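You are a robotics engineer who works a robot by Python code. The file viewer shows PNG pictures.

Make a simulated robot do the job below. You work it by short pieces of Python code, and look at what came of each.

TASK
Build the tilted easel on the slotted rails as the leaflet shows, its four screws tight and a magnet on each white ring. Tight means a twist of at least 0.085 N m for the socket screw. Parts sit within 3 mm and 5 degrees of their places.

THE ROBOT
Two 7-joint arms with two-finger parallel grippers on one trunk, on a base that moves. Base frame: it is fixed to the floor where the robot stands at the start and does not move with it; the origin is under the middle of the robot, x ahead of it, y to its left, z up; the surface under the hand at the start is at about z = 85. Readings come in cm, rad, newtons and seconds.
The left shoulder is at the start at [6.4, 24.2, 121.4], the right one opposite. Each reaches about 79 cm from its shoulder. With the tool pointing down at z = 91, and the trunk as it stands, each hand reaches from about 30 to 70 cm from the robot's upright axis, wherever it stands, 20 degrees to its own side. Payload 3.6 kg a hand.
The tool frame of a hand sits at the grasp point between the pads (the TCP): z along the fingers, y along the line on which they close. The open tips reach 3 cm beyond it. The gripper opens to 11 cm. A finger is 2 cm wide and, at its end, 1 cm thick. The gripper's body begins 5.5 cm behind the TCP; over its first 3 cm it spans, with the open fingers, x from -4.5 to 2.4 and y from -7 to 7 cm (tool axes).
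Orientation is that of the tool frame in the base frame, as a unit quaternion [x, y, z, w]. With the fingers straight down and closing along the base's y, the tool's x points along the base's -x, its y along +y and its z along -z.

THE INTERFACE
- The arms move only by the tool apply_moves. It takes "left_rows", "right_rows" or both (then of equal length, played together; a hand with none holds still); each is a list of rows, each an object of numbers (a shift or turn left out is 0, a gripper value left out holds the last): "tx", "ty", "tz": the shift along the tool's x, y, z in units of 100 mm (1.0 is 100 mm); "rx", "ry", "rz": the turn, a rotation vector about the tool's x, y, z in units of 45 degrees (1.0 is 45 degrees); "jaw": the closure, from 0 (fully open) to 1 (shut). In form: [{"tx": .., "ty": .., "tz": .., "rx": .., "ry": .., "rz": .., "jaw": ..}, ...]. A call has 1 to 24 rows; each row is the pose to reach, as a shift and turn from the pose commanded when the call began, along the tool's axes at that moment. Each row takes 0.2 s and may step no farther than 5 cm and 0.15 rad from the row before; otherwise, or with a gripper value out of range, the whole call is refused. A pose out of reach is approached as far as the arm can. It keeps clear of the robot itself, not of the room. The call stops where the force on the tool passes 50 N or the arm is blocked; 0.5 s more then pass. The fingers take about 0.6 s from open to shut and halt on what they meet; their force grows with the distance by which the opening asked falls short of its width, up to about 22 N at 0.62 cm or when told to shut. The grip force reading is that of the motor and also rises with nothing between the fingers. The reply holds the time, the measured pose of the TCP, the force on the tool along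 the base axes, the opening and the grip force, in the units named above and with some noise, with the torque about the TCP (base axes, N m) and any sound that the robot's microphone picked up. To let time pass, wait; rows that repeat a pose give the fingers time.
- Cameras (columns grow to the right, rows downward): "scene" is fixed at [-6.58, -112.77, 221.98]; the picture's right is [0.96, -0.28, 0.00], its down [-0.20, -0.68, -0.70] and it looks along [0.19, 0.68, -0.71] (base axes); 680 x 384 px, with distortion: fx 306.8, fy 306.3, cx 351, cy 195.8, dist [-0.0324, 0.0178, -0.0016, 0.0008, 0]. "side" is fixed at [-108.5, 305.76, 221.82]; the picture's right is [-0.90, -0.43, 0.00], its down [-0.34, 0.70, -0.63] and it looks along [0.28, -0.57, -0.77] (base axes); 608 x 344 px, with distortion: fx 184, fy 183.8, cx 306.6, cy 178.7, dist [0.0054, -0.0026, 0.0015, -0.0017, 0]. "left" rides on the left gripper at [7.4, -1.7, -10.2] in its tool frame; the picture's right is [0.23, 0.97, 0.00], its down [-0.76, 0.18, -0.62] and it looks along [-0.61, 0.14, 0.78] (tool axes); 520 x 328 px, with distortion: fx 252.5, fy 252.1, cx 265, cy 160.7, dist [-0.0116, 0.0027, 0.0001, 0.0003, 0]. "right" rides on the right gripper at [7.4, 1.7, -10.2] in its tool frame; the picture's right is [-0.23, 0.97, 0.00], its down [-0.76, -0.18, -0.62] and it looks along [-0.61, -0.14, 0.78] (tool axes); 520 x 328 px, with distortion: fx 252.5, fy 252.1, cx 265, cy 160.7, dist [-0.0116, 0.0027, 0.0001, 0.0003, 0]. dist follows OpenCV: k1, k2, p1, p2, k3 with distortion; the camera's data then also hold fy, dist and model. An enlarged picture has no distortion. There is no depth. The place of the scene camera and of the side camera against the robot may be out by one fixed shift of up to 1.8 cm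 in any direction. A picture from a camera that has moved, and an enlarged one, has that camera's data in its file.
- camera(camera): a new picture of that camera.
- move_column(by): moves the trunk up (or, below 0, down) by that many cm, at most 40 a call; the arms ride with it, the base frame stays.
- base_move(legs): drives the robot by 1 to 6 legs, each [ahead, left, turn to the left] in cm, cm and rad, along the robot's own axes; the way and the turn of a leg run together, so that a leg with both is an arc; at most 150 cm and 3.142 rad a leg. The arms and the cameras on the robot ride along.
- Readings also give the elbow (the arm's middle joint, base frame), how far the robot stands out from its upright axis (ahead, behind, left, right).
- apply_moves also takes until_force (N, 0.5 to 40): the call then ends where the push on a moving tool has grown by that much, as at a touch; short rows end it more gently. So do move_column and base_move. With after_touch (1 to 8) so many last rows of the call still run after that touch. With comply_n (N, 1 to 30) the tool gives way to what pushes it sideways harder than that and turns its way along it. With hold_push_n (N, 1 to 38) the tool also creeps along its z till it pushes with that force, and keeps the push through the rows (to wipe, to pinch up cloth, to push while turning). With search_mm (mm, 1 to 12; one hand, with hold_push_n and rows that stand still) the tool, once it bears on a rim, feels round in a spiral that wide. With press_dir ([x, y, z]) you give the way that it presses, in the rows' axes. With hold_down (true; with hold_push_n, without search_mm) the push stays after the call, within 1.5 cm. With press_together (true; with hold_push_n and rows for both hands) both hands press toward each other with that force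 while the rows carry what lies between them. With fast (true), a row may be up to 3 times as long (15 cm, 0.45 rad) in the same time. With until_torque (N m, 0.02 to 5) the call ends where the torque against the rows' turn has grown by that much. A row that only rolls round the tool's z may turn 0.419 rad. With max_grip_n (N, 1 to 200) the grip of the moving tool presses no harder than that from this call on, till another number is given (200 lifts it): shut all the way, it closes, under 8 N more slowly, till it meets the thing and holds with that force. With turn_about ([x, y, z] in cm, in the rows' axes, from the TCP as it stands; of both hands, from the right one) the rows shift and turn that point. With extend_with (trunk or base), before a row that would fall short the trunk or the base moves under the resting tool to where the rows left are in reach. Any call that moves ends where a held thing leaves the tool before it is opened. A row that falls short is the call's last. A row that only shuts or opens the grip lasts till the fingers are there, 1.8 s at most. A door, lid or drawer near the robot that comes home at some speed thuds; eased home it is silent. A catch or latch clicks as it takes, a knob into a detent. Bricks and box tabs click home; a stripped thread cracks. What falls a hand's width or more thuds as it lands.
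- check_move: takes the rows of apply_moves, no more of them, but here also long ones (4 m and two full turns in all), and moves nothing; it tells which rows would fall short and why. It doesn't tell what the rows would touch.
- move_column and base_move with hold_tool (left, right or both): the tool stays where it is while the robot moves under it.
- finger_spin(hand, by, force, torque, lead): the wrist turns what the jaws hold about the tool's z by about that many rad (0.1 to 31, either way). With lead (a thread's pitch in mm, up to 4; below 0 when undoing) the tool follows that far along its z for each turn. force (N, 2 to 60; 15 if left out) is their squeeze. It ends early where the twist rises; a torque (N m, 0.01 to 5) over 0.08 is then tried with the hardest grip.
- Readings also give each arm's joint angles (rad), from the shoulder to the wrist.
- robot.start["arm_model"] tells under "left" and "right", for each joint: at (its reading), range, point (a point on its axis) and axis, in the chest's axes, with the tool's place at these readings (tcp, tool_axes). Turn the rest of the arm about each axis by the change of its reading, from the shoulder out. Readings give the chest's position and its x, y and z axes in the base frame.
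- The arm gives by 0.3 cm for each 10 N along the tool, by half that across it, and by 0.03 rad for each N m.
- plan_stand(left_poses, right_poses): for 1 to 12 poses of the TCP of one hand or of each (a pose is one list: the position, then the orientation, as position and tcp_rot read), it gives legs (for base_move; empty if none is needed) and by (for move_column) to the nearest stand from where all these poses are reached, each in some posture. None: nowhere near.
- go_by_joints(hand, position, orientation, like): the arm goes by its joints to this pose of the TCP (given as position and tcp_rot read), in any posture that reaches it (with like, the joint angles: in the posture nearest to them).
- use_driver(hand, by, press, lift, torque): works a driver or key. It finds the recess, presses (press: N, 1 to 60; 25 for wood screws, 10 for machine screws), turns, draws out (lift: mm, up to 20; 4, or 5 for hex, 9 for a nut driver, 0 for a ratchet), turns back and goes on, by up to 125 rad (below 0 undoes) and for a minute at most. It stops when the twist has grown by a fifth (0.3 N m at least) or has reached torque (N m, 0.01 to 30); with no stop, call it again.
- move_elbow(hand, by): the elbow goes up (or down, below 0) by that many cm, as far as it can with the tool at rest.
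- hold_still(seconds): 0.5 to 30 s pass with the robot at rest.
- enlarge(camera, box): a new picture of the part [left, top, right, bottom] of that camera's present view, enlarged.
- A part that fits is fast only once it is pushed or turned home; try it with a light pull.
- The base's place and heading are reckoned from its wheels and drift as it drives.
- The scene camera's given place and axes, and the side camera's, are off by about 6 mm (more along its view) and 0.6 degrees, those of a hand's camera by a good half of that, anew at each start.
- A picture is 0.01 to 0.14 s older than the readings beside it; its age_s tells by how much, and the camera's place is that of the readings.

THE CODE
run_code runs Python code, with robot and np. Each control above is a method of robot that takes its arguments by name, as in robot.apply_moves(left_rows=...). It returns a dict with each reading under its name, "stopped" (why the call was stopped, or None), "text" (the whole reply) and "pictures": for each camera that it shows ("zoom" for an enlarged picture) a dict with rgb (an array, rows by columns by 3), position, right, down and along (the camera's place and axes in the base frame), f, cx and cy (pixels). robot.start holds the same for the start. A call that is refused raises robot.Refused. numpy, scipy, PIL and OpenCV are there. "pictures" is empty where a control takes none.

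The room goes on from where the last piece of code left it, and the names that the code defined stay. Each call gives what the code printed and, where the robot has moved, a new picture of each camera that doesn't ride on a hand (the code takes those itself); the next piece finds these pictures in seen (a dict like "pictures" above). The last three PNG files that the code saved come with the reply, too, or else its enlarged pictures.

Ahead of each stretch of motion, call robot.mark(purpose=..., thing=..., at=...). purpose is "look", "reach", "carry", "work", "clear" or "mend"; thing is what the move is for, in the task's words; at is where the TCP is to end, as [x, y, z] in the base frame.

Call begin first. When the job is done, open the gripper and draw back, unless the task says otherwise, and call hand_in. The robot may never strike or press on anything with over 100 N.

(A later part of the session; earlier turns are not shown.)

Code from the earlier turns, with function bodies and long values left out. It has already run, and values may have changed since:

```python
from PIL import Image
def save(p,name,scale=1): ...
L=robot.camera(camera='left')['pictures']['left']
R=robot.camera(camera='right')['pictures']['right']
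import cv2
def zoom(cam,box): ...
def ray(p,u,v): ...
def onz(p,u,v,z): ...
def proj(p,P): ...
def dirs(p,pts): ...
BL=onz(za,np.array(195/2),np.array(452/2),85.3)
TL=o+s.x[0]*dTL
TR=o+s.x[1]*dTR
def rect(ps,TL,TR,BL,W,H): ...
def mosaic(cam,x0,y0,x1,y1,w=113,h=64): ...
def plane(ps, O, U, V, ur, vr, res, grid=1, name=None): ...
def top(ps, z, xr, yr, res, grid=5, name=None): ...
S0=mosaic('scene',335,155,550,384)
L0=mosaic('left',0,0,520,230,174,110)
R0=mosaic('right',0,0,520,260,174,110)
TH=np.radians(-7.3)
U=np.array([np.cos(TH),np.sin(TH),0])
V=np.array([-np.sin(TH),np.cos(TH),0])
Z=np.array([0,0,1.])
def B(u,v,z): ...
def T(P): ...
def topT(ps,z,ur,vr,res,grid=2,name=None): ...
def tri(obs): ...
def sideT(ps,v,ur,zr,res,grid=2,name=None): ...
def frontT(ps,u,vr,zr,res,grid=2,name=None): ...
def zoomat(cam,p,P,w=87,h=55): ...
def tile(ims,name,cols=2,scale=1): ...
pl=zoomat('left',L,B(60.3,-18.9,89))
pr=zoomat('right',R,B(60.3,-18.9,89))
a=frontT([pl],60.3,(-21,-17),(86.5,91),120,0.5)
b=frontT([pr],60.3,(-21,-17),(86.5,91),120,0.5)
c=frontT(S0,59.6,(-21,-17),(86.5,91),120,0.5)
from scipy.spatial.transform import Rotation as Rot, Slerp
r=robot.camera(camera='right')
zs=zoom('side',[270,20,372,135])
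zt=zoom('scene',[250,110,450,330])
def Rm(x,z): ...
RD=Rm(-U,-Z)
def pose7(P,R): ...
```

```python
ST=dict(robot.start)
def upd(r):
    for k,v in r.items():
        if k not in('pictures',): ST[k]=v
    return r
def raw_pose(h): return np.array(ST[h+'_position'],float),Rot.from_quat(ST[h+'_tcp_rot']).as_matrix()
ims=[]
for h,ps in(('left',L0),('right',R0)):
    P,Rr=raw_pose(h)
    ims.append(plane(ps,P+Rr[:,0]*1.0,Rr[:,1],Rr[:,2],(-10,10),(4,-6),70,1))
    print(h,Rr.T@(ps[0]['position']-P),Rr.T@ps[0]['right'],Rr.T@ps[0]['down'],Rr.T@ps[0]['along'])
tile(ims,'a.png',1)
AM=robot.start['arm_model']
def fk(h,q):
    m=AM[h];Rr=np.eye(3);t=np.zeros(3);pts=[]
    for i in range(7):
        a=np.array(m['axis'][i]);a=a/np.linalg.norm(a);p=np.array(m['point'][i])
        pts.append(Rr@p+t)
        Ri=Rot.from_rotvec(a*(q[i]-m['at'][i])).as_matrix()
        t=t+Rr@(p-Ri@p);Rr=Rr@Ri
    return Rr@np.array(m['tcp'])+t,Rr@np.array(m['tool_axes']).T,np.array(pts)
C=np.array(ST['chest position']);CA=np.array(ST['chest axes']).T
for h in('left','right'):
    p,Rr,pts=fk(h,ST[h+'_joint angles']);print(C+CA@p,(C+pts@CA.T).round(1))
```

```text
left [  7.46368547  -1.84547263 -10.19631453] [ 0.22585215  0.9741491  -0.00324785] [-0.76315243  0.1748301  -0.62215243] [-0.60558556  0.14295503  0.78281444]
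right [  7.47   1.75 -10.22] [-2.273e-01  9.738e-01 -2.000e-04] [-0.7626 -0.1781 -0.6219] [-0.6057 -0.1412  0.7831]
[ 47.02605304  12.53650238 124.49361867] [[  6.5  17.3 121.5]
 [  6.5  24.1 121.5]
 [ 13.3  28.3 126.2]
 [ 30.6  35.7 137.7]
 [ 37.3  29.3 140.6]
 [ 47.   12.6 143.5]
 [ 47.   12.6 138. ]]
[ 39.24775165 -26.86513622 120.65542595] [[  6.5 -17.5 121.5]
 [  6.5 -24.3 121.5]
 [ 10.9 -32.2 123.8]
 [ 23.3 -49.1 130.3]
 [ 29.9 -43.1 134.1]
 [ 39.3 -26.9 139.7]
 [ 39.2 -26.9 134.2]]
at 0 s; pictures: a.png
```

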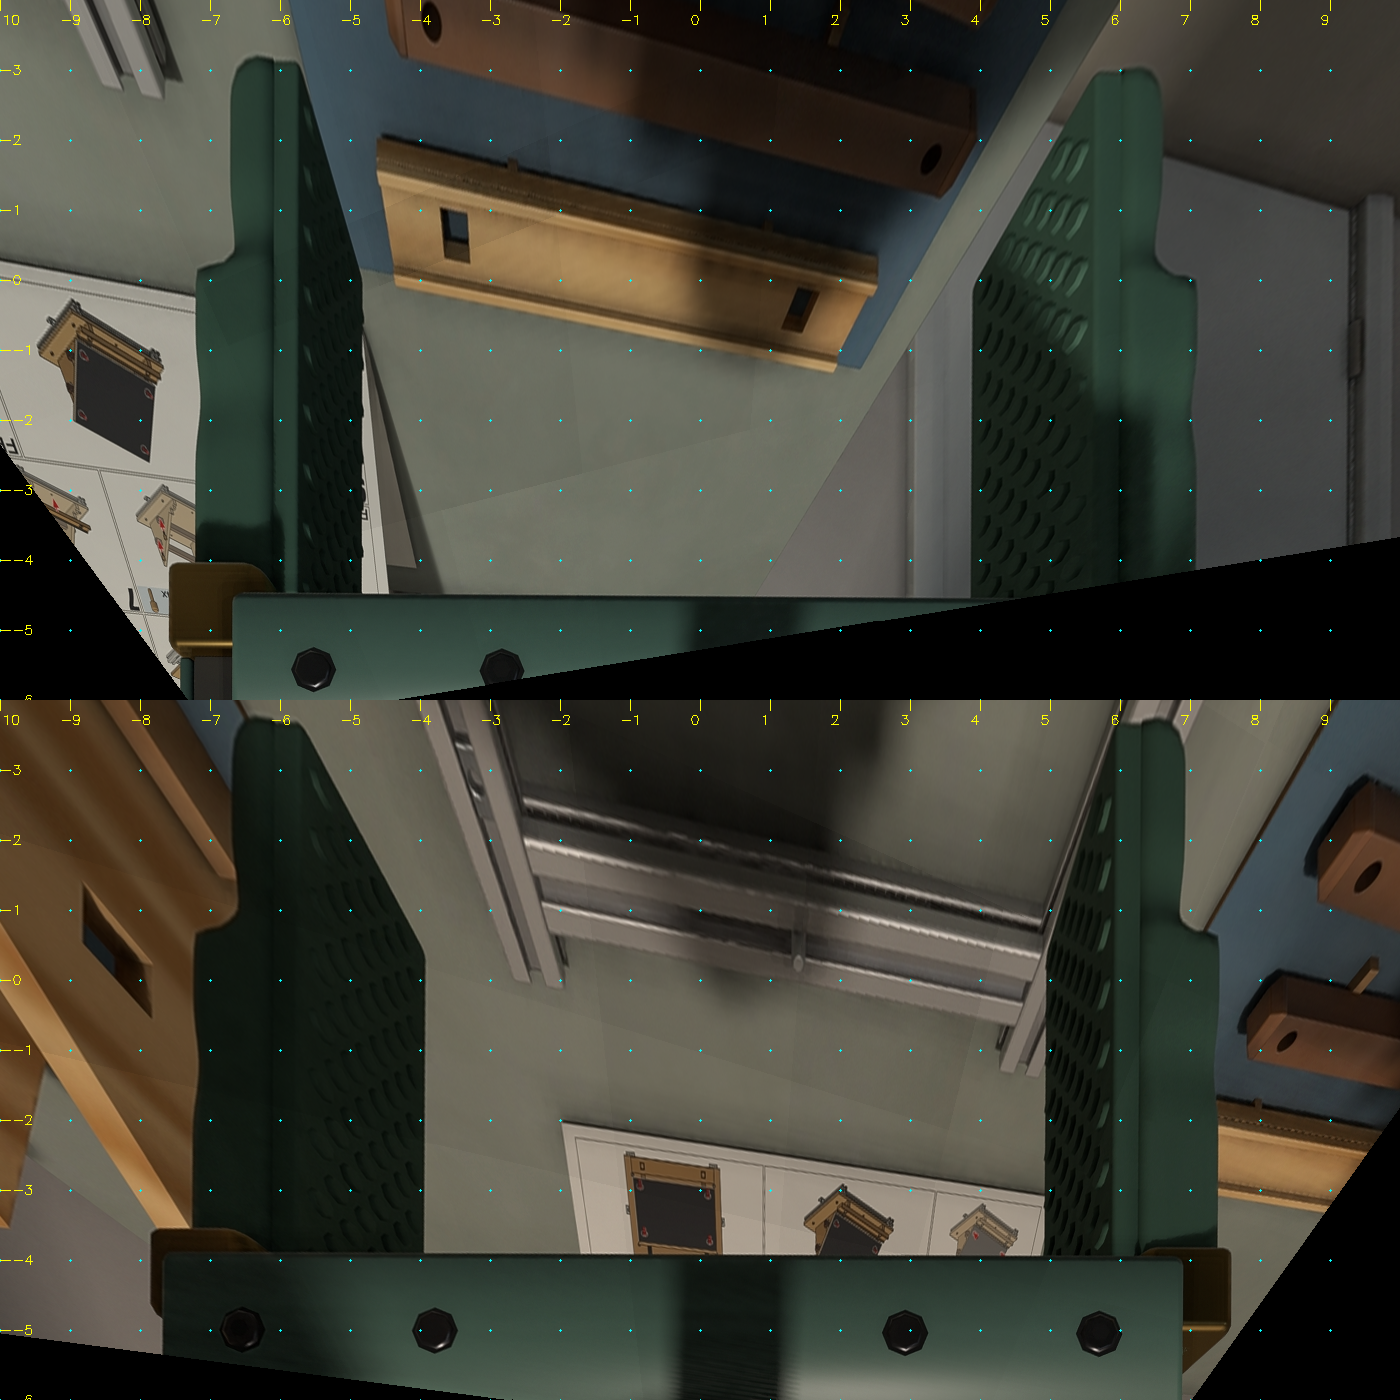

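```python
def rotax(a,deg): return Rot.from_rotvec(np.array(a,float)*np.radians(deg)).as_matrix()
def row_of(P0,R0_,P,Rr,jaw=None):
    t=R0_.T@(P-P0)/10;rv=Rot.from_matrix(R0_.T@Rr).as_rotvec()/(np.pi/4)
    d=dict(tx=t[0],ty=t[1],tz=t[2],rx=rv[0],ry=rv[1],rz=rv[2])
    if jaw is not None: d['jaw']=jaw
    return {k:float(v) for k,v in d.items()}
def emul(P,Rr,stand):
    # stand=(u,v,heading deg against table, dz); returns pose as seen if robot stayed where it is
    x,y,hd=ST['robot x, y, heading']
    S=B(stand[0],stand[1],stand[3] if len(stand)>3 else 0);Q=rotax(Z,np.degrees(hd-TH)-stand[2])
    return np.array([x,y,0])+Q@(P-S),Q@Rr
def chk(h,seq):
    P0,R0_=raw_pose(h)
    rows=[row_of(P0,R0_,*emul(P,Rr,s)) for P,Rr,s in seq]
    r=robot.check_move(**{h+'_rows':rows});print(r['text']);return r
A_=(8,-22,0)
RF=Rm(V,U)
def slerp(Ra,Rb,t): return Ra@Rot.from_rotvec(t*Rot.from_matrix(Ra.T@Rb).as_rotvec()).as_matrix()
for Bs in[(-22,-22,0),(-18,-10,0),(-10,0,0)]:
    seq=[(B(50.4,-74.2,121),RD,A_),(B(50.4,-74.2,111),RD,A_),(B(50.4,-74.2,139),RD,A_),(B(48,-60,134),slerp(RD,RF,.5),A_),(B(45,-40,122),RF,A_),
     (B(36.5,-19,98),rotax(V,9)@RF,Bs),(B(36.5,-19,93),rotax(V,9)@RF,Bs),(B(30.5,-19,93),rotax(V,9)@RF,Bs),(B(30.5,-19,88.6),RF,Bs),(B(27,-19,88.6),RF,Bs),(B(27,-19,105),RF,Bs)]
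    r=chk('right',seq)
print(r.keys())
```

```text
right hand would fall short: row 1, 2, 3, 4, 5, 6, 7, 8, 9, 10, 11 (row 1: joint 7 at its end (1 is at the shoulder); short by 22.1 cm and 0.0 rad; another posture of the arm reaches the last pose; with extend_with the robot looks for a place from which the rows are in reach)
right hand would fall short: row 1, 2, 3, 4, 5, 6, 7, 8, 9, 10, 11 (row 1: joint 7 at its end (1 is at the shoulder); short by 22.1 cm and 0.0 rad; another posture of the arm reaches the last pose; with extend_with the robot looks for a place from which the rows are in reach)
right hand would fall short: row 1, 2, 3, 4, 5, 6, 7, 8, 9, 10, 11 (row 1: joint 7 at its end (1 is at the shoulder); short by 22.1 cm and 0.0 rad; the last pose is in reach with the trunk moved by 5.0 cm; with extend_with the robot looks for a place from which the rows are in reach)
dict_keys(['stopped', 'text', 'right hand would fall short', 'pictures'])
at 0 s; pictures: scene, side
```

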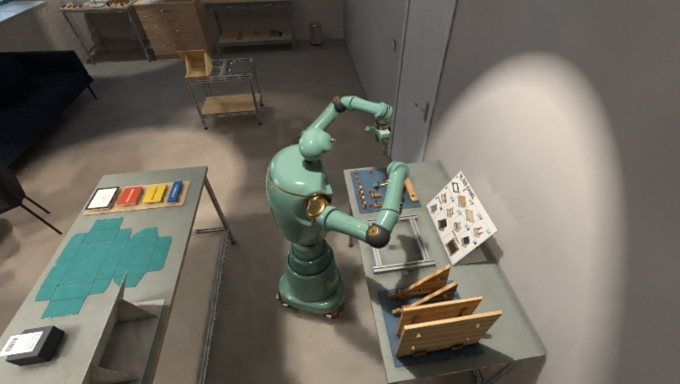

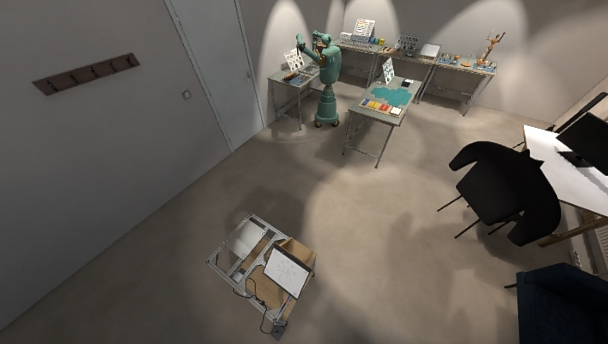

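```python
def fkJ(h,q):
    m=AM[h];Rr=np.eye(3);t=np.zeros(3);pts=[];axs=[]
    for i in range(7):
        a=m['_a'][i];p=m['_p'][i]
        pts.append(Rr@p+t);axs.append(Rr@a)
        Ri=cv2.Rodrigues(a*(q[i]-m['at'][i]))[0]
        t=t+Rr@(p-Ri@p);Rr=Rr@Ri
    P=Rr@m['_t']+t;pts=np.array(pts);axs=np.array(axs)
    J=np.vstack([np.cross(axs,P-pts).T/30,axs.T])
    return P,Rr@m['_R'],pts,J
for h in AM:
    m=AM[h];m['_a']=[np.array(a)/np.linalg.norm(a) for a in m['axis']];m['_p']=np.array(m['point']);m['_t']=np.array(m['tcp']);m['_R']=Rot.from_matrix(np.array(m['tool_axes']).T).as_matrix()
RNG=np.array(AM['left']['range']);MID=RNG.mean(1);HALF=(RNG[:,1]-RNG[:,0])/2
def tochest(P,Rr,stand):
    # stand=(u,v,deg,dz)
    Q=rotax(Z,np.degrees(TH)+stand[2]);S=B(stand[0],stand[1],stand[3] if len(stand)>3 else 0)
    Pl=Q.T@(P-S);Rl=Q.T@Rr
    return CA.T@(Pl-np.array([4.5,0.33,121.69])),CA.T@Rl
def fromchest(p,stand):
    Q=rotax(Z,np.degrees(TH)+stand[2]);S=B(stand[0],stand[1],stand[3] if len(stand)>3 else 0)
    return (p@CA.T+np.array([4.5,0.33,121.69]))@Q.T+S
def ik(h,P,Rr,q0,it=60,center=0.05):
    q=np.array(q0,float)
    for k in range(it):
        p,Rc,pts,J=fkJ(h,q)
        e=np.r_[(P-p)/30,cv2.Rodrigues(Rr@Rc.T)[0].ravel()]
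        Ji=J.T@np.linalg.inv(J@J.T+1e-4*np.eye(6))
        x=(q-MID)/HALF
        dq=Ji@e-(np.eye(7)-Ji@J)@(center*x**5*3 if k<it-8 else 0*x)
        n=np.abs(dq).max()
        if n>0.3:dq*=0.3/n
        q=np.clip(q+dq,RNG[:,0],RNG[:,1])
    return q,np.linalg.norm(e)
def postures(h,P,Rr,stand,n=40,seed=0):
    rs=np.random.RandomState(seed);out=[]
    p,Rc=tochest(P,Rr,stand)
    for k in range(n):
        q,e=ik(h,p,Rc,MID+HALF*rs.uniform(-.9,.9,7),120,0.2)
        if e<3e-3 and not any(np.abs(q-o).max()<0.35 for o in out): out.append(q)
    for q in out: print(q.round(2),'margin %.2f'%np.min(HALF-np.abs(q-MID)),'elbow',T(fromchest(fkJ(h,q)[2][3],stand)).round(0))
    return out
print('pick RD');postures('right',B(50.4,-74.2,111),RD,(8,-22,0,5))
print('pick flipped');postures('right',B(50.4,-74.2,111),Rm(U,-Z),(8,-22,0,5))
print('place cam left');postures('right',B(31,-19,89),RF,(-18,-10,0,0))
print('place cam right');postures('right',B(31,-19,89),Rm(-V,U),(-18,-10,0,0));
```

```text
pick RD
[ 1.67  1.43 -1.43  1.6  -2.28  2.08  2.61] margin 0.39 elbow [ 22. -76. 127.]
[-0.3   2.3  -0.17  1.6  -1.11  1.17  2.71] margin 0.26 elbow [ 25. -69. 144.]
[-0.38  1.88  0.35  1.6   2.34 -1.67  0.64] margin 0.52 elbow [ 22. -75. 134.]
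[ 1.87 -0.1   1.66  1.6  -1.18 -1.8  -0.93] margin 0.31 elbow [ 45. -46. 132.]
[ 1.92 -0.09  1.72  1.6   0.82  1.73  1.13] margin 0.31 elbow [ 45. -46. 133.]
[ 1.6   1.43 -1.35  1.6   2.28 -2.1   0.89] margin 0.59 elbow [ 22. -76. 126.]
pick flipped
[-0.28  2.05  0.07  1.6  -1.53  1.44 -0.35] margin 0.51 elbow [ 23. -73. 139.]
[ 1.81  1.43 -1.59  1.6  -2.24  2.05 -0.51] margin 0.62 elbow [ 22. -76. 127.]
[ 1.94 -0.09  1.74  1.6  -1.3  -1.7   2.18] margin 0.32 elbow [ 45. -46. 134.]
[ 1.47  1.42 -1.2   1.6   2.28 -2.13 -2.23] margin 0.59 elbow [ 22. -76. 126.]
[ 2.01 -0.07  1.82  1.6   0.78  1.61 -1.93] margin 0.33 elbow [ 44. -46. 136.]
[-0.49  1.81  0.53  1.6   2.32 -1.78 -2.44] margin 0.55 elbow [ 22. -76. 132.]
place cam left
[-0.15 -0.36 -0.16  1.76 -2.39 -0.1  -2.67] margin 0.04 elbow [-17. -22.  93.]
[ 0.26  0.33 -0.94  1.76  1.58  1.1  -0.3 ] margin 0.73 elbow [ -6. -42.  92.]
[ 0.86  0.47 -1.72  1.76 -0.33 -1.8  -2.27] margin 0.73 elbow [  8. -46. 100.]
place cam right
[ 0.27  0.34 -0.94  1.76 -0.96 -1.11  0.3 ] margin 0.74 elbow [ -5. -42.  92.]
[ 0.23  0.31 -0.89  1.76  1.57  1.06  2.84] margin 0.16 elbow [ -6. -41.  91.]
at 0 s; pictures: none, as the robot has not moved
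```

```python
RDf=Rm(U,-Z);RFr=Rm(-V,U)
P0,R0_=raw_pose('right')
print('q7 direction test');
for yaw in(-30,30):
    q,e=ik('right',*tochest(P0,rotax(Z,yaw)@R0_,(0,-0.4,7.3,0)),ST['right_joint angles'],60,0);print(yaw,q.round(2),e)
def seqX(A_,Bs,zl=139):
    return [(B(47,-58,124),rotax(Z,90)@RD,A_),(B(50.4,-74.2,121),rotax(Z,178)@RD,A_),(B(50.4,-74.2,111),RDf,A_),(B(50.4,-74.2,zl),RDf,A_),(B(48,-60,134),slerp(RDf,RFr,.5),A_),(B(45,-40,122),RFr,A_),
     (B(36.5,-19,98),rotax(V,9)@RFr,Bs),(B(36.5,-19,93),rotax(V,9)@RFr,Bs),(B(30.5,-19,93),rotax(V,9)@RFr,Bs),(B(30.5,-19,88.6),RFr,Bs),(B(27,-19,88.6),RFr,Bs),(B(27,-19,105),RFr,Bs)]
for A_,Bs in[((8,-22,0,0),(-22,-22,0,0)),((8,-22,0,15),(-22,-22,0,0)),((8,-22,0,15),(-18,-10,0,0)),((8,-22,0,15),(-10,0,0,0))]:
    r=chk('right',seqX(A_,Bs))
```

```text
q7 direction test
-30 [ 2.11  1.01 -1.47  1.99 -2.08  2.41 -2.47] 3.147155369712188e-16
30 [ 2.69  0.91 -2.2   1.99 -1.59  1.9  -3.  ] 0.3880894855591166
right hand would fall short: row 1, 2, 3, 4, 5, 6, 7, 8, 9, 10, 11, 12 (row 1: joint 7 at its end (1 is at the shoulder); short by 9.5 cm and 1.466 rad; another posture of the arm reaches the last pose; with extend_with the robot looks for a place from which the rows are in reach)
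right hand would fall short: row 1, 2, 3, 4, 5, 6, 7, 8, 9, 10, 11, 12 (row 1: joint 7 at its end (1 is at the shoulder); short by 13.5 cm and 1.449 rad; another posture of the arm reaches the last pose; with extend_with the robot looks for a place from which the rows are in reach)
right hand would fall short: row 1, 2, 3, 4, 5, 6, 7, 8, 9, 10, 11, 12 (row 1: joint 7 at its end (1 is at the shoulder); short by 13.5 cm and 1.449 rad; another posture of the arm reaches the last pose; with extend_with the robot looks for a place from which the rows are in reach)
right hand would fall short: row 1, 2, 3, 4, 5, 6, 7, 8, 9, 10, 11, 12 (row 1: joint 7 at its end (1 is at the shoulder); short by 13.5 cm and 1.449 rad; the last pose is in reach with the trunk moved by 5.0 cm; with extend_with the robot looks for a place from which the rows are in reach)
at 0 s; pictures: scene, side
```

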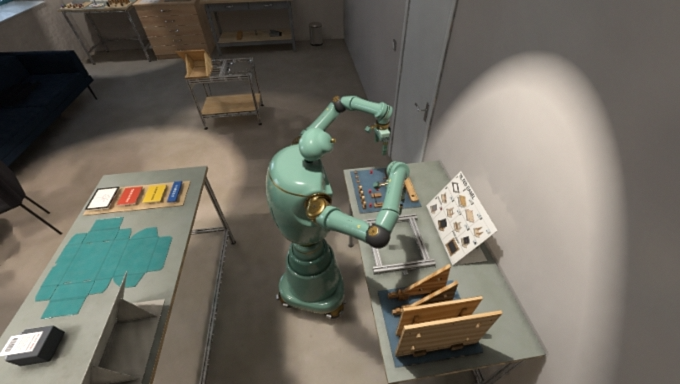

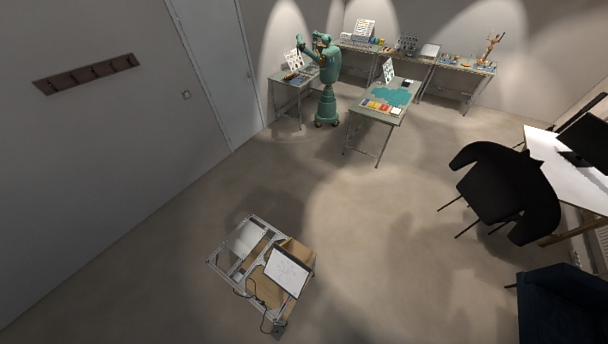

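```python
def chk(h,seq):
    P0,R0_=raw_pose(h)
    rows=[row_of(P0,R0_,*emul(P,Rr,s)) for P,Rr,s in seq]
    r=robot.check_move(**{h+'_rows':rows});print(r['text'][:400]);return r
def seqX(A_,Bs,zl=139):
    return [(B(47,-58,124),rotax(Z,-90)@RD,A_),(B(50.4,-74.2,121),rotax(Z,-178)@RD,A_),(B(50.4,-74.2,111),RDf,A_),(B(50.4,-74.2,zl),RDf,A_),(B(48,-60,134),slerp(RDf,RFr,.5),A_),(B(45,-40,122),RFr,A_),
     (B(36.5,-19,98),rotax(V,9)@RFr,Bs),(B(36.5,-19,93),rotax(V,9)@RFr,Bs),(B(30.5,-19,93),rotax(V,9)@RFr,Bs),(B(30.5,-19,88.6),RFr,Bs),(B(27,-19,88.6),RFr,Bs),(B(27,-19,105),RFr,Bs)]
for A_,Bs in[((8,-22,0,0),(-22,-22,0,0)),((8,-22,0,15),(-22,-22,0,0)),((8,-22,0,15),(-18,-10,0,0)),((8,-22,0,15),(-10,0,0,0))]:
    r=chk('right',seqX(A_,Bs))
```

```text
right hand would fall short: row 3, 4, 6, 7, 8, 9, 10, 11, 12 (row 3: joint 3, 7 at its end (1 is at the shoulder); short by 6.1 cm and 3.875 rad; another posture of the arm reaches the last pose; with extend_with the robot looks for a place from which the rows are in reach)
right hand would fall short: row 3, 6, 7, 8, 9, 10, 11, 12 (row 3: joint 3, 7 at its end (1 is at the shoulder); short by 5.7 cm and 3.595 rad; another posture of the arm reaches the last pose; with extend_with the robot looks for a place from which the rows are in reach)
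right hand would fall short: row 3, 6, 7, 8, 9, 10, 11, 12 (row 3: joint 3, 7 at its end (1 is at the shoulder); short by 5.7 cm and 3.595 rad; another posture of the arm reaches the last pose; with extend_with the robot looks for a place from which the rows are in reach)
right hand would fall short: row 3, 6, 7, 8, 9, 10, 11, 12 (row 3: joint 3, 7 at its end (1 is at the shoulder); short by 5.7 cm and 3.595 rad; the last pose is in reach with the trunk moved by 5.0 cm; with extend_with the robot looks for a place from which the rows are in reach)
at 0 s; pictures: scene, side
```

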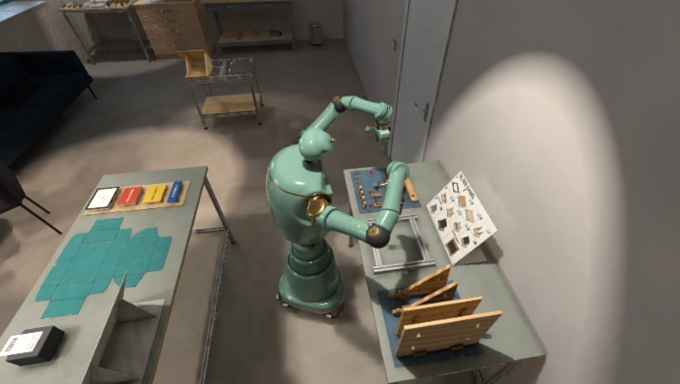

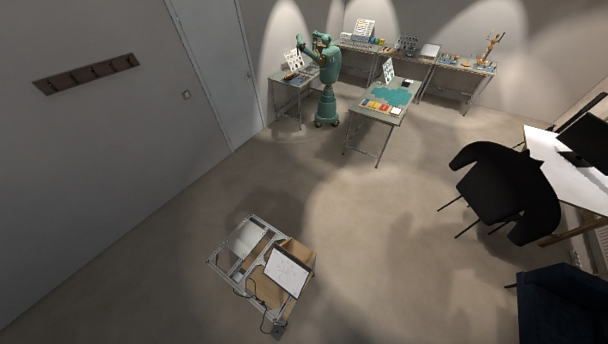

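```python
def rows_of(P0,R0_,poses):
    rows=[];prev=np.zeros(3)
    for p in poses:
        P,Rr=p[0],p[1]
        t=R0_.T@(P-P0)/10;rv=Rot.from_matrix(R0_.T@Rr).as_rotvec();n=np.linalg.norm(rv)
        if n>1e-6:
            alt=rv*(1-2*np.pi/n)
            if np.linalg.norm(alt-prev)<np.linalg.norm(rv-prev): rv=alt
        prev=rv;k=rv/(np.pi/4)
        d=dict(tx=t[0],ty=t[1],tz=t[2],rx=k[0],ry=k[1],rz=k[2])
        if len(p)>2 and p[2] is not None: d['jaw']=p[2]
        rows.append({a:float(b) for a,b in d.items()})
    return rows
def chk(h,seq):
    P0,R0_=raw_pose(h)
    rows=rows_of(P0,R0_,[emul(P,Rr,s) for P,Rr,s in seq])
    r=robot.check_move(**{h+'_rows':rows});print(r['text'][:400]);return r
for A_,Bs in[((8,-22,0,0),(-22,-22,0,0)),((8,-22,0,15),(-22,-22,0,0)),((8,-22,0,15),(-18,-10,0,0)),((8,-22,0,15),(-10,0,0,0))]:
    r=chk('right',seqX(A_,Bs))
```

```text
right hand would fall short: row 4, 6, 7, 8, 9, 10, 11, 12 (row 4: joint 3, 6 at its end (1 is at the shoulder); short by 1.3 cm and 0.0 rad; another posture of the arm reaches the last pose; with extend_with the robot looks for a place from which the rows are in reach)
right hand would fall short: row 6, 7, 8, 9, 10, 11, 12 (row 6: joint 4 at its end (1 is at the shoulder); short by 17.7 cm and 1.501 rad; another posture of the arm reaches the last pose; with extend_with the robot looks for a place from which the rows are in reach)
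right hand would fall short: row 6, 7, 8, 9, 10, 11, 12 (row 6: joint 4 at its end (1 is at the shoulder); short by 17.7 cm and 1.501 rad; another posture of the arm reaches the last pose; with extend_with the robot looks for a place from which the rows are in reach)
right hand would fall short: row 6, 7, 8, 9, 10, 11, 12 (row 6: joint 4 at its end (1 is at the shoulder); short by 17.7 cm and 1.501 rad; the last pose is in reach with the trunk moved by 5.0 cm; with extend_with the robot looks for a place from which the rows are in reach)
at 0 s; pictures: scene, side
```

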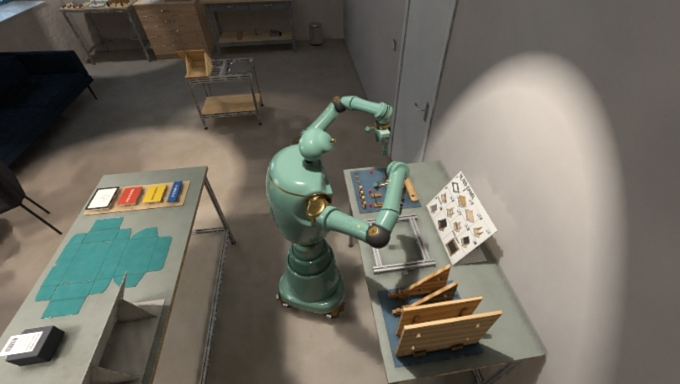

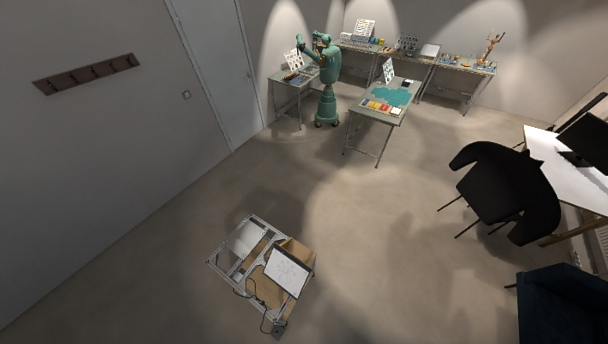

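```python
from scipy.interpolate import PchipInterpolator, CubicSpline
def boxdist(Pts,lo,hi):
    d=np.maximum(np.maximum(np.array(lo)-Pts,Pts-np.array(hi)),0);return np.linalg.norm(d,axis=-1).min()
def plate_pts(P,Rr,depth=3.5):
    a,b=np.meshgrid(np.linspace(-18,18,19),np.linspace(-depth,30-depth,16))
    return T(P+a.reshape(-1,1)*Rr[:,0]+b.reshape(-1,1)*Rr[:,2])
def clear_report(Pts,lh):
    d={}
    d['board']=boxdist(Pts,(35,-69,85),(67,-64,111))
    d['wedge']=min(boxdist(Pts,(u,-58,85),(u+2,-45,max(94,u+53))) for u in range(36,62,2))
    d['table']=boxdist(Pts,(27,-85,80),(97,46,89.5))
    d['leaf']=min(boxdist(Pts,(71+k*1.5,-37,85),(90,6,87.6+k*2.6)) for k in range(10))
    d['lefthand']=boxdist(Pts,np.array(lh)+(-10,-8,-3),np.array(lh)+(5,8,30))
    return {k:round(v,1) for k,v in d.items()}
def swingR(yaw,pitch): # from RDf: yaw about vertical, then pitch the lower edge forward
    return rotax(Z,-yaw)@RDf@rotax([1,0,0],pitch)
print(T(swingR(90,90).T).round(2),T(RFr.T).round(2))
A_=(5,-22,0,0);Bs=(-29,-22,0,0)
sw=[(B(16.4,-74.2,119),swingR(0,0)),(B(15,-64,120),swingR(30,5)),(B(17,-50,120),swingR(62,22)),(B(22,-36,116),swingR(84,48)),(B(29,-25,108),swingR(90,70)),(B(36.7,-19,98),swingR(90,81))]
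seq=[(B(47,-58,124),rotax(Z,-90)@RD,A_),(B(50.4,-74.2,121),RDf,A_),(B(50.4,-74.2,111.5),RDf,A_)]+[(p,r_,Bs) for p,r_ in sw]+[(B(36.5,-19,93),swingR(90,81),Bs),(B(30.5,-19,93),swingR(90,81),Bs),(B(30.5,-19,88.6),RFr,Bs),(B(27,-19,88.6),RFr,Bs),(B(27,-19,105),RFr,Bs)]
r=chk('right',seq)
for p,r_ in sw: print(clear_report(plate_pts(p,r_),(16,-3.5,124)))
```

```text
[[ 0. -1.  0.]
 [-0. -0. -1.]
 [ 1.  0. -0.]] [[ 0. -1. -0.]
 [ 0.  0. -1.]
 [ 1. -0.  0.]]
right hand would fall short: row 8, 9, 10, 11, 12, 13, 14 (row 8: joint 5, 7 at its end (1 is at the shoulder); short by 7.7 cm and 0.454 rad; another posture of the arm reaches the last pose; with extend_with the robot looks for a place from which the rows are in reach)
{'board': np.float64(5.2), 'wedge': np.float64(16.3), 'table': np.float64(3.0), 'leaf': np.float64(52.4), 'lefthand': np.float64(62.7)}
{'board': np.float64(3.8), 'wedge': np.float64(13.4), 'table': np.float64(4.1), 'leaf': np.float64(52.3), 'lefthand': np.float64(43.9)}
{'board': np.float64(2.8), 'wedge': np.float64(3.4), 'table': np.float64(5.9), 'leaf': np.float64(44.5), 'lefthand': np.float64(22.4)}
{'board': np.float64(11.2), 'wedge': np.float64(1.4), 'table': np.float64(8.8), 'leaf': np.float64(30.8), 'lefthand': np.float64(7.4)}
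{'board': np.float64(21.0), 'wedge': np.float64(2.0), 'table': np.float64(9.4), 'leaf': np.float64(20.5), 'lefthand': np.float64(12.7)}
{'board': np.float64(27.0), 'wedge': np.float64(8.0), 'table': np.float64(4.4), 'leaf': np.float64(10.3), 'lefthand': np.float64(25.6)}
at 0 s; pictures: scene, side
```

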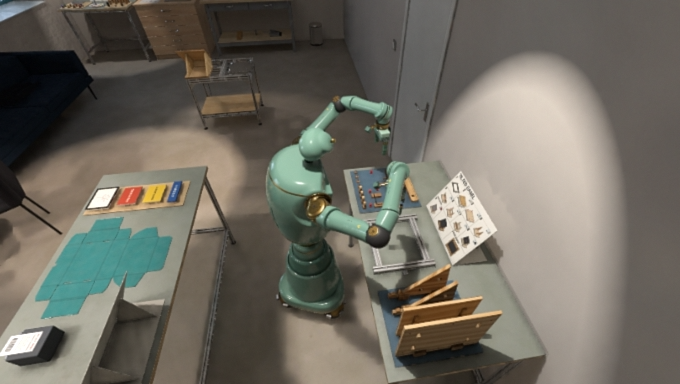

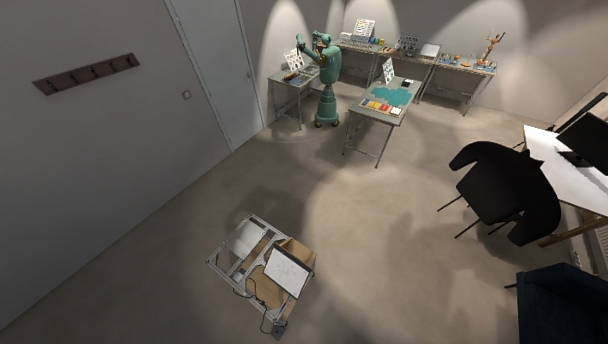

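```python
def spline(way,n=None,vmax=4.2,wmax=0.13,ease=True,lin=False):
    # way: list of (P,R[,jaw]); returns poses sampled along a smooth path, start excluded
    Ps=np.array([w[0] for w in way],float);Rs=[w[1] for w in way]
    qs=[Rot.from_matrix(Rs[0]).as_quat()]
    for r_ in Rs[1:]:
        q=Rot.from_matrix(r_).as_quat();qs.append(q if q@qs[-1]>0 else -q)
    qs=np.array(qs)
    seg=[max(np.linalg.norm(Ps[i+1]-Ps[i])/vmax,Rot.from_matrix(Rs[i].T@Rs[i+1]).magnitude()/wmax,1e-3) for i in range(len(way)-1)]
    s=np.r_[0,np.cumsum(seg)]
    ss=np.linspace(0,s[-1],400)
    if lin or len(way)==2:
        f=lambda Y:(lambda x:np.stack([np.interp(x,s,Y[:,k]) for k in range(Y.shape[1])],-1))
        fp=f(T(Ps));fq=f(qs)
    else: fp=PchipInterpolator(s,T(Ps));fq=PchipInterpolator(s,qs)
    pp=fp(ss);rr=Rot.from_quat(fq(ss))
    dl=np.maximum(np.linalg.norm(np.diff(pp,axis=0),axis=1)/vmax,(rr[:-1].inv()*rr[1:]).magnitude()/wmax)+1e-9
    Lc=np.r_[0,np.cumsum(dl)];Ltot=Lc[-1]
    e0,e1=(ease,ease) if isinstance(ease,bool) else ease
    N=1
    while True:
        w=np.ones(N)
        if N>=3:
            if e0: w[0]=0.5
            if e1:
                w[-1]=0.35
                if N>=5:w[-2]=0.7
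        if w.sum()>=Ltot and (n is None or N>=n): break
        N+=1
    li=np.cumsum(w)/w.sum()*Ltot;si=np.interp(li,Lc,ss)
    js=[(s[i],w_[2]) for i,w_ in enumerate(way) if len(w_)>2 and w_[2] is not None]
    out=[]
    for x in si:
        p=fp(x);j=float(np.interp(x,[a for a,b in js],[b for a,b in js])) if js else None
        out.append((B(*p),Rot.from_quat(fq(x)).as_matrix(),j))
    return out
def track(h,q,poses,stand,show=4):
    worst=9
    for k,p in enumerate(poses):
        q,e=ik(h,*tochest(p[0],p[1],stand),q,14,0.05)
        m=np.min(HALF-np.abs(q-MID));worst=min(worst,m)
        if k%show==0 or k==len(poses)-1 or e>0.01: print(k,T(p[0]).round(0),q.round(2),'e%.3f'%e,'elbow',T(fromchest(fkJ(h,q)[2][3],stand)).round(0))
    print('worst margin %.2f'%worst);return q
def swingR(yaw,pitch): return rotax(Z,yaw)@RD@rotax([1,0,0],pitch)
print(T(swingR(90,90).T).round(2))
A_=(5,-22,0,0);Bs=(-29,-18,0,0)
q=np.array([1.6,1.43,-1.35,1.6,2.28,-2.1,0.89])
q=track('right',q,spline([(B(50.4,-74.2,122),RD),(B(50.4,-74.2,111.5),RD),(B(50.4,-74.2,120),RD)]),A_)
sw=[(B(16.4,-70.2,120),swingR(0,0)),(B(13,-58,120),swingR(35,0)),(B(13,-44,119),swingR(70,8)),(B(18,-30,115),swingR(88,35)),(B(28,-21,107),swingR(90,66)),(B(36.7,-19,98),swingR(90,81))]
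ps=spline(sw);q=track('right',q,ps,Bs,3)
for p in ps[::2]: print({k:float(v) for k,v in clear_report(plate_pts(p[0],p[1]),(16,0.5,124)).items()})
q=track('right',q,spline([sw[-1],(B(36.5,-19,93),swingR(90,81)),(B(30.5,-19,93),swingR(90,81)),(B(30.5,-19,88.6),RFr),(B(27,-19,88.6),RFr),(B(27,-19,105),RFr)]),Bs,3)
```

```text
[[-0. -1.  0.]
 [-0.  0. -1.]
 [ 1. -0. -0.]]
0 [ 50. -74. 120.] [ 2.12  1.21 -1.57  1.3   2.71 -2.64  1.2 ] e0.000 elbow [ 24. -74. 127.]
4 [ 50. -74. 119.] [ 2.19  1.23 -1.72  1.33  2.63 -2.49  1.08] e0.000 elbow [ 23. -74. 127.]
5 [ 50. -74. 120.] [ 2.28  1.2  -1.8   1.3   2.67 -2.5   1.08] e0.000 elbow [ 23. -74. 129.]
worst margin 0.15
0 [ 16. -69. 120.] [ 2.32  1.21 -1.84  1.36  2.69 -2.48  1.05] e0.000 elbow [-11. -70. 129.]
3 [ 13. -62. 120.] [ 2.4   1.24 -1.88  1.67  2.77 -2.44  0.93] e0.000 elbow [-12. -70. 129.]
6 [ 13. -53. 120.] [ 2.36  1.15 -1.83  1.85  2.75 -2.31  0.72] e0.000 elbow [-10. -69. 130.]
9 [ 13. -45. 119.] [ 2.28  1.   -1.73  2.01  2.61 -2.13  0.53] e0.000 elbow [ -6. -67. 132.]
12 [ 16. -35. 117.] [ 2.14  0.77 -1.62  2.14  2.19 -1.92  0.53] e0.000 elbow [ -0. -62. 132.]
15 [ 20. -27. 113.] [ 1.95  0.54 -1.66  2.15  1.6  -1.86  0.66] e0.000 elbow [  5. -55. 128.]
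18 [ 28. -21. 107.] [ 1.64  0.33 -1.74  1.89  0.88 -1.82  0.72] e0.000 elbow [  8. -49. 120.]
21 [ 36. -19.  99.] [ 1.38  0.18 -1.76  1.41  0.26 -1.5   0.67] e0.000 elbow [  7. -45. 111.]
22 [ 37. -19.  98.] [ 1.33  0.16 -1.72  1.33  0.16 -1.44  0.66] e0.000 elbow [  6. -44. 110.]
worst margin 0.08
{'board': 1.1, 'wedge': 10.1, 'table': 4.0, 'leaf': 48.7, 'lefthand': 61.1}
{'board': 6.8, 'wedge': 4.9, 'table': 4.0, 'leaf': 45.7, 'lefthand': 51.9}
{'board': 16.4, 'wedge': 7.9, 'table': 4.0, 'leaf': 44.9, 'lefthand': 42.1}
{'board': 22.9, 'wedge': 11.4, 'table': 4.2, 'leaf': 45.9, 'lefthand': 32.8}
{'board': 24.8, 'wedge': 16.7, 'table': 5.1, 'leaf': 47.9, 'lefthand': 24.6}
{'board': 21.6, 'wedge': 17.5, 'table': 4.8, 'leaf': 48.0, 'lefthand': 16.0}
{'board': 15.1, 'wedge': 11.0, 'table': 3.1, 'leaf': 43.1, 'lefthand': 9.3}
{'board': 16.4, 'wedge': 1.9, 'table': 3.9, 'leaf': 36.5, 'lefthand': 5.2}
{'board': 21.4, 'wedge': 2.4, 'table': 5.4, 'leaf': 28.4, 'lefthand': 7.5}
{'board': 25.0, 'wedge': 6.0, 'table': 6.7, 'leaf': 20.6, 'lefthand': 13.2}
{'board': 26.7, 'wedge': 7.7, 'table': 5.6, 'leaf': 13.7, 'lefthand': 21.2}
{'board': 27.0, 'wedge': 8.0, 'table': 4.4, 'leaf': 10.3, 'lefthand': 25.6}
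0 [ 37. -19.  96.] [ 1.27  0.15 -1.69  1.28  0.09 -1.4   0.64] e0.000 elbow [  6. -44. 108.]
3 [ 31. -19.  91.] [ 1.02  0.18 -1.61  1.38 -0.17 -1.52  0.69] e0.000 elbow [  2. -45. 102.]
6 [ 27. -19.  94.] [ 0.9   0.23 -1.5   1.53 -0.33 -1.6   0.62] e0.000 elbow [ -1. -46.  99.]
9 [ 27. -19. 104.] [ 0.94  0.25 -1.32  1.79 -0.18 -1.66  0.33] e0.000 elbow [  0. -47. 101.]
10 [ 27. -19. 105.] [ 0.94  0.24 -1.28  1.82 -0.16 -1.66  0.29] e0.000 elbow [  1. -47. 101.]
worst margin 0.54
at 0 s; pictures: none, as the robot has not moved
```

```python
print(np.std([p['position'] for p in L0],0),np.std([p['along'] for p in L0],0),np.std([p['right'] for p in L0],0))
VIEWS={'L0':('left',0,L0),'R0':('right',0,R0),'S0':('scene',0,S0)}
def brief(r,h=None):
    out=['t=%.1f'%r.get('time_s',-1),'stopped=%s'%r['stopped']]
    for k in(['left','right'] if h is None else [h]):
        P=np.array(r[k+'_position']);Rr=Rot.from_quat(r[k+'_tcp_rot']).as_matrix()
        out.append('%s T%s z%s x%s F%s M%s w=%.2f g=%.1f q=%s'%(k,T(P).round(2),T(Rr[:,2]).round(3),T(Rr[:,0]).round(3),T(np.array(r[k+'_wrist_force'])).round(1),T(np.array(r[k+'_torque'])).round(2),r[k+'_grip_width'],r[k+'_grasp_force'],np.round(r[k+'_joint angles'],2)))
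    known=set(robot.start.keys())
    for k,v in r.items():
        if k not in known: out.append('%s: %s'%(k,v))
    print('\n  '.join(out))
def leg_to(u,v,deg=0):
    x,y,hd=ST['robot x, y, heading'];G=B(u,v,0);ph=TH+np.radians(deg)-hd
    d=np.array([[np.cos(hd),np.sin(hd)],[-np.sin(hd),np.cos(hd)]])@(G[:2]-[x,y])
    if abs(ph)>1e-4:
        a=np.sin(ph)/ph;b=(1-np.cos(ph))/ph;d=np.linalg.solve([[a,-b],[b,a]],d)
    return [float(d[0]),float(d[1]),float(ph)]
robot.mark(purpose='reach',thing='base plate',at=list(map(float,B(50.4,-74.2,111.5))))
r=upd(robot.base_move(legs=[leg_to(5,-22)]));brief(r);print(r['robot x, y, heading'],r['chest position'])
L=robot.camera(camera='left')['pictures']['left'];R=robot.camera(camera='right')['pictures']['right']
tile([L,R],'a.png',2,1.6)
```

```text
[7.10542736e-15 0.00000000e+00 2.84217094e-14] [1.11022302e-16 2.77555756e-17 0.00000000e+00] [8.32667268e-17 3.33066907e-16 2.16840434e-19]
t=1.9
  stopped=None
  left T[ 51.85  -8.51 124.43] z[-0.002 -0.002 -1.   ] x[-1.    -0.011  0.002] F[0.3 0.6 0.1] M[-0.04 -0.01  0.  ] w=10.98 g=0.0 q=[ 2.3   0.47 -1.74  1.52  2.84 -2.13  1.78]
  right T[ 44.41 -47.87 120.67] z[ 0.  0. -1.] x[-1.    -0.009  0.   ] F[-0.4  0.6 -0.7] M[-0.03 -0.   -0.05] w=11.01 g=0.0 q=[ 2.17  1.01 -1.53  1.99 -2.03  2.36 -2.98]
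[2.28, -22.33, -0.122] [6.63, -22.6, 121.63]
at 2 s; pictures: scene, side, a.png
```

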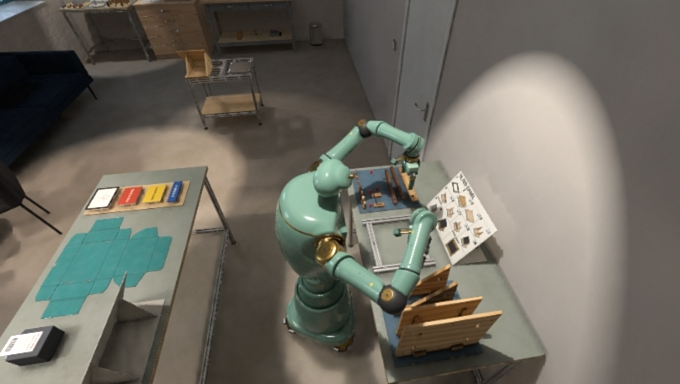

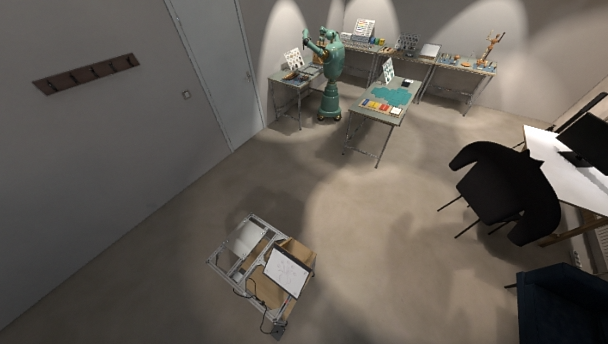

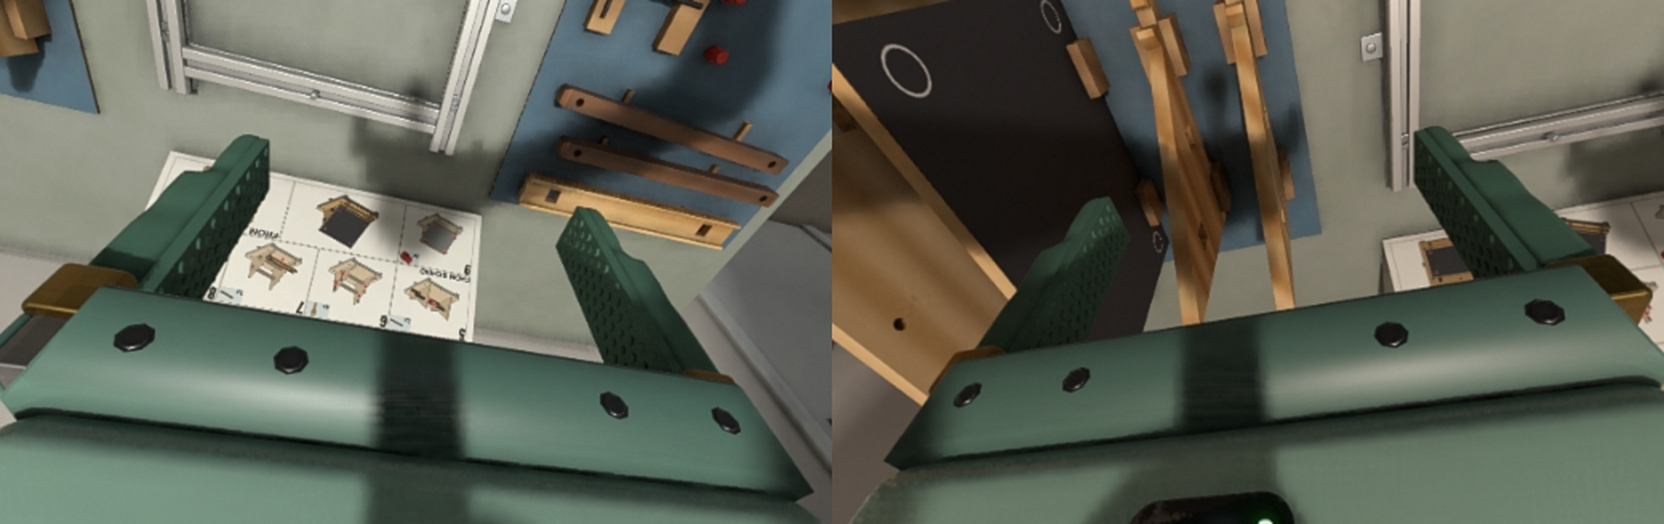

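```python
L1=mosaic('left',0,0,520,230,130,82);R1=mosaic('right',0,0,520,260,130,82);S1=mosaic('scene',335,155,550,384)
VIEWS.update({'L1':('left',1,L1),'R1':('right',1,R1),'S1':('scene',1,S1)})
lz=mosaic('left',120,110,310,215,87,55)
eU=(TR-TL)/np.linalg.norm(TR-TL);eV=(BL-TL)/np.linalg.norm(BL-TL)
plane(lz,TL,eU,eV,(-1,34),(10,30),48,0,'a.png')
topT(L1,88,(44,72),(-42,18),27,2,'b.png');topT(R1,88,(40,72),(-72,-12),27,2,'c.png');
```

```text
at 2 s; pictures: a.png, b.png, c.png
```

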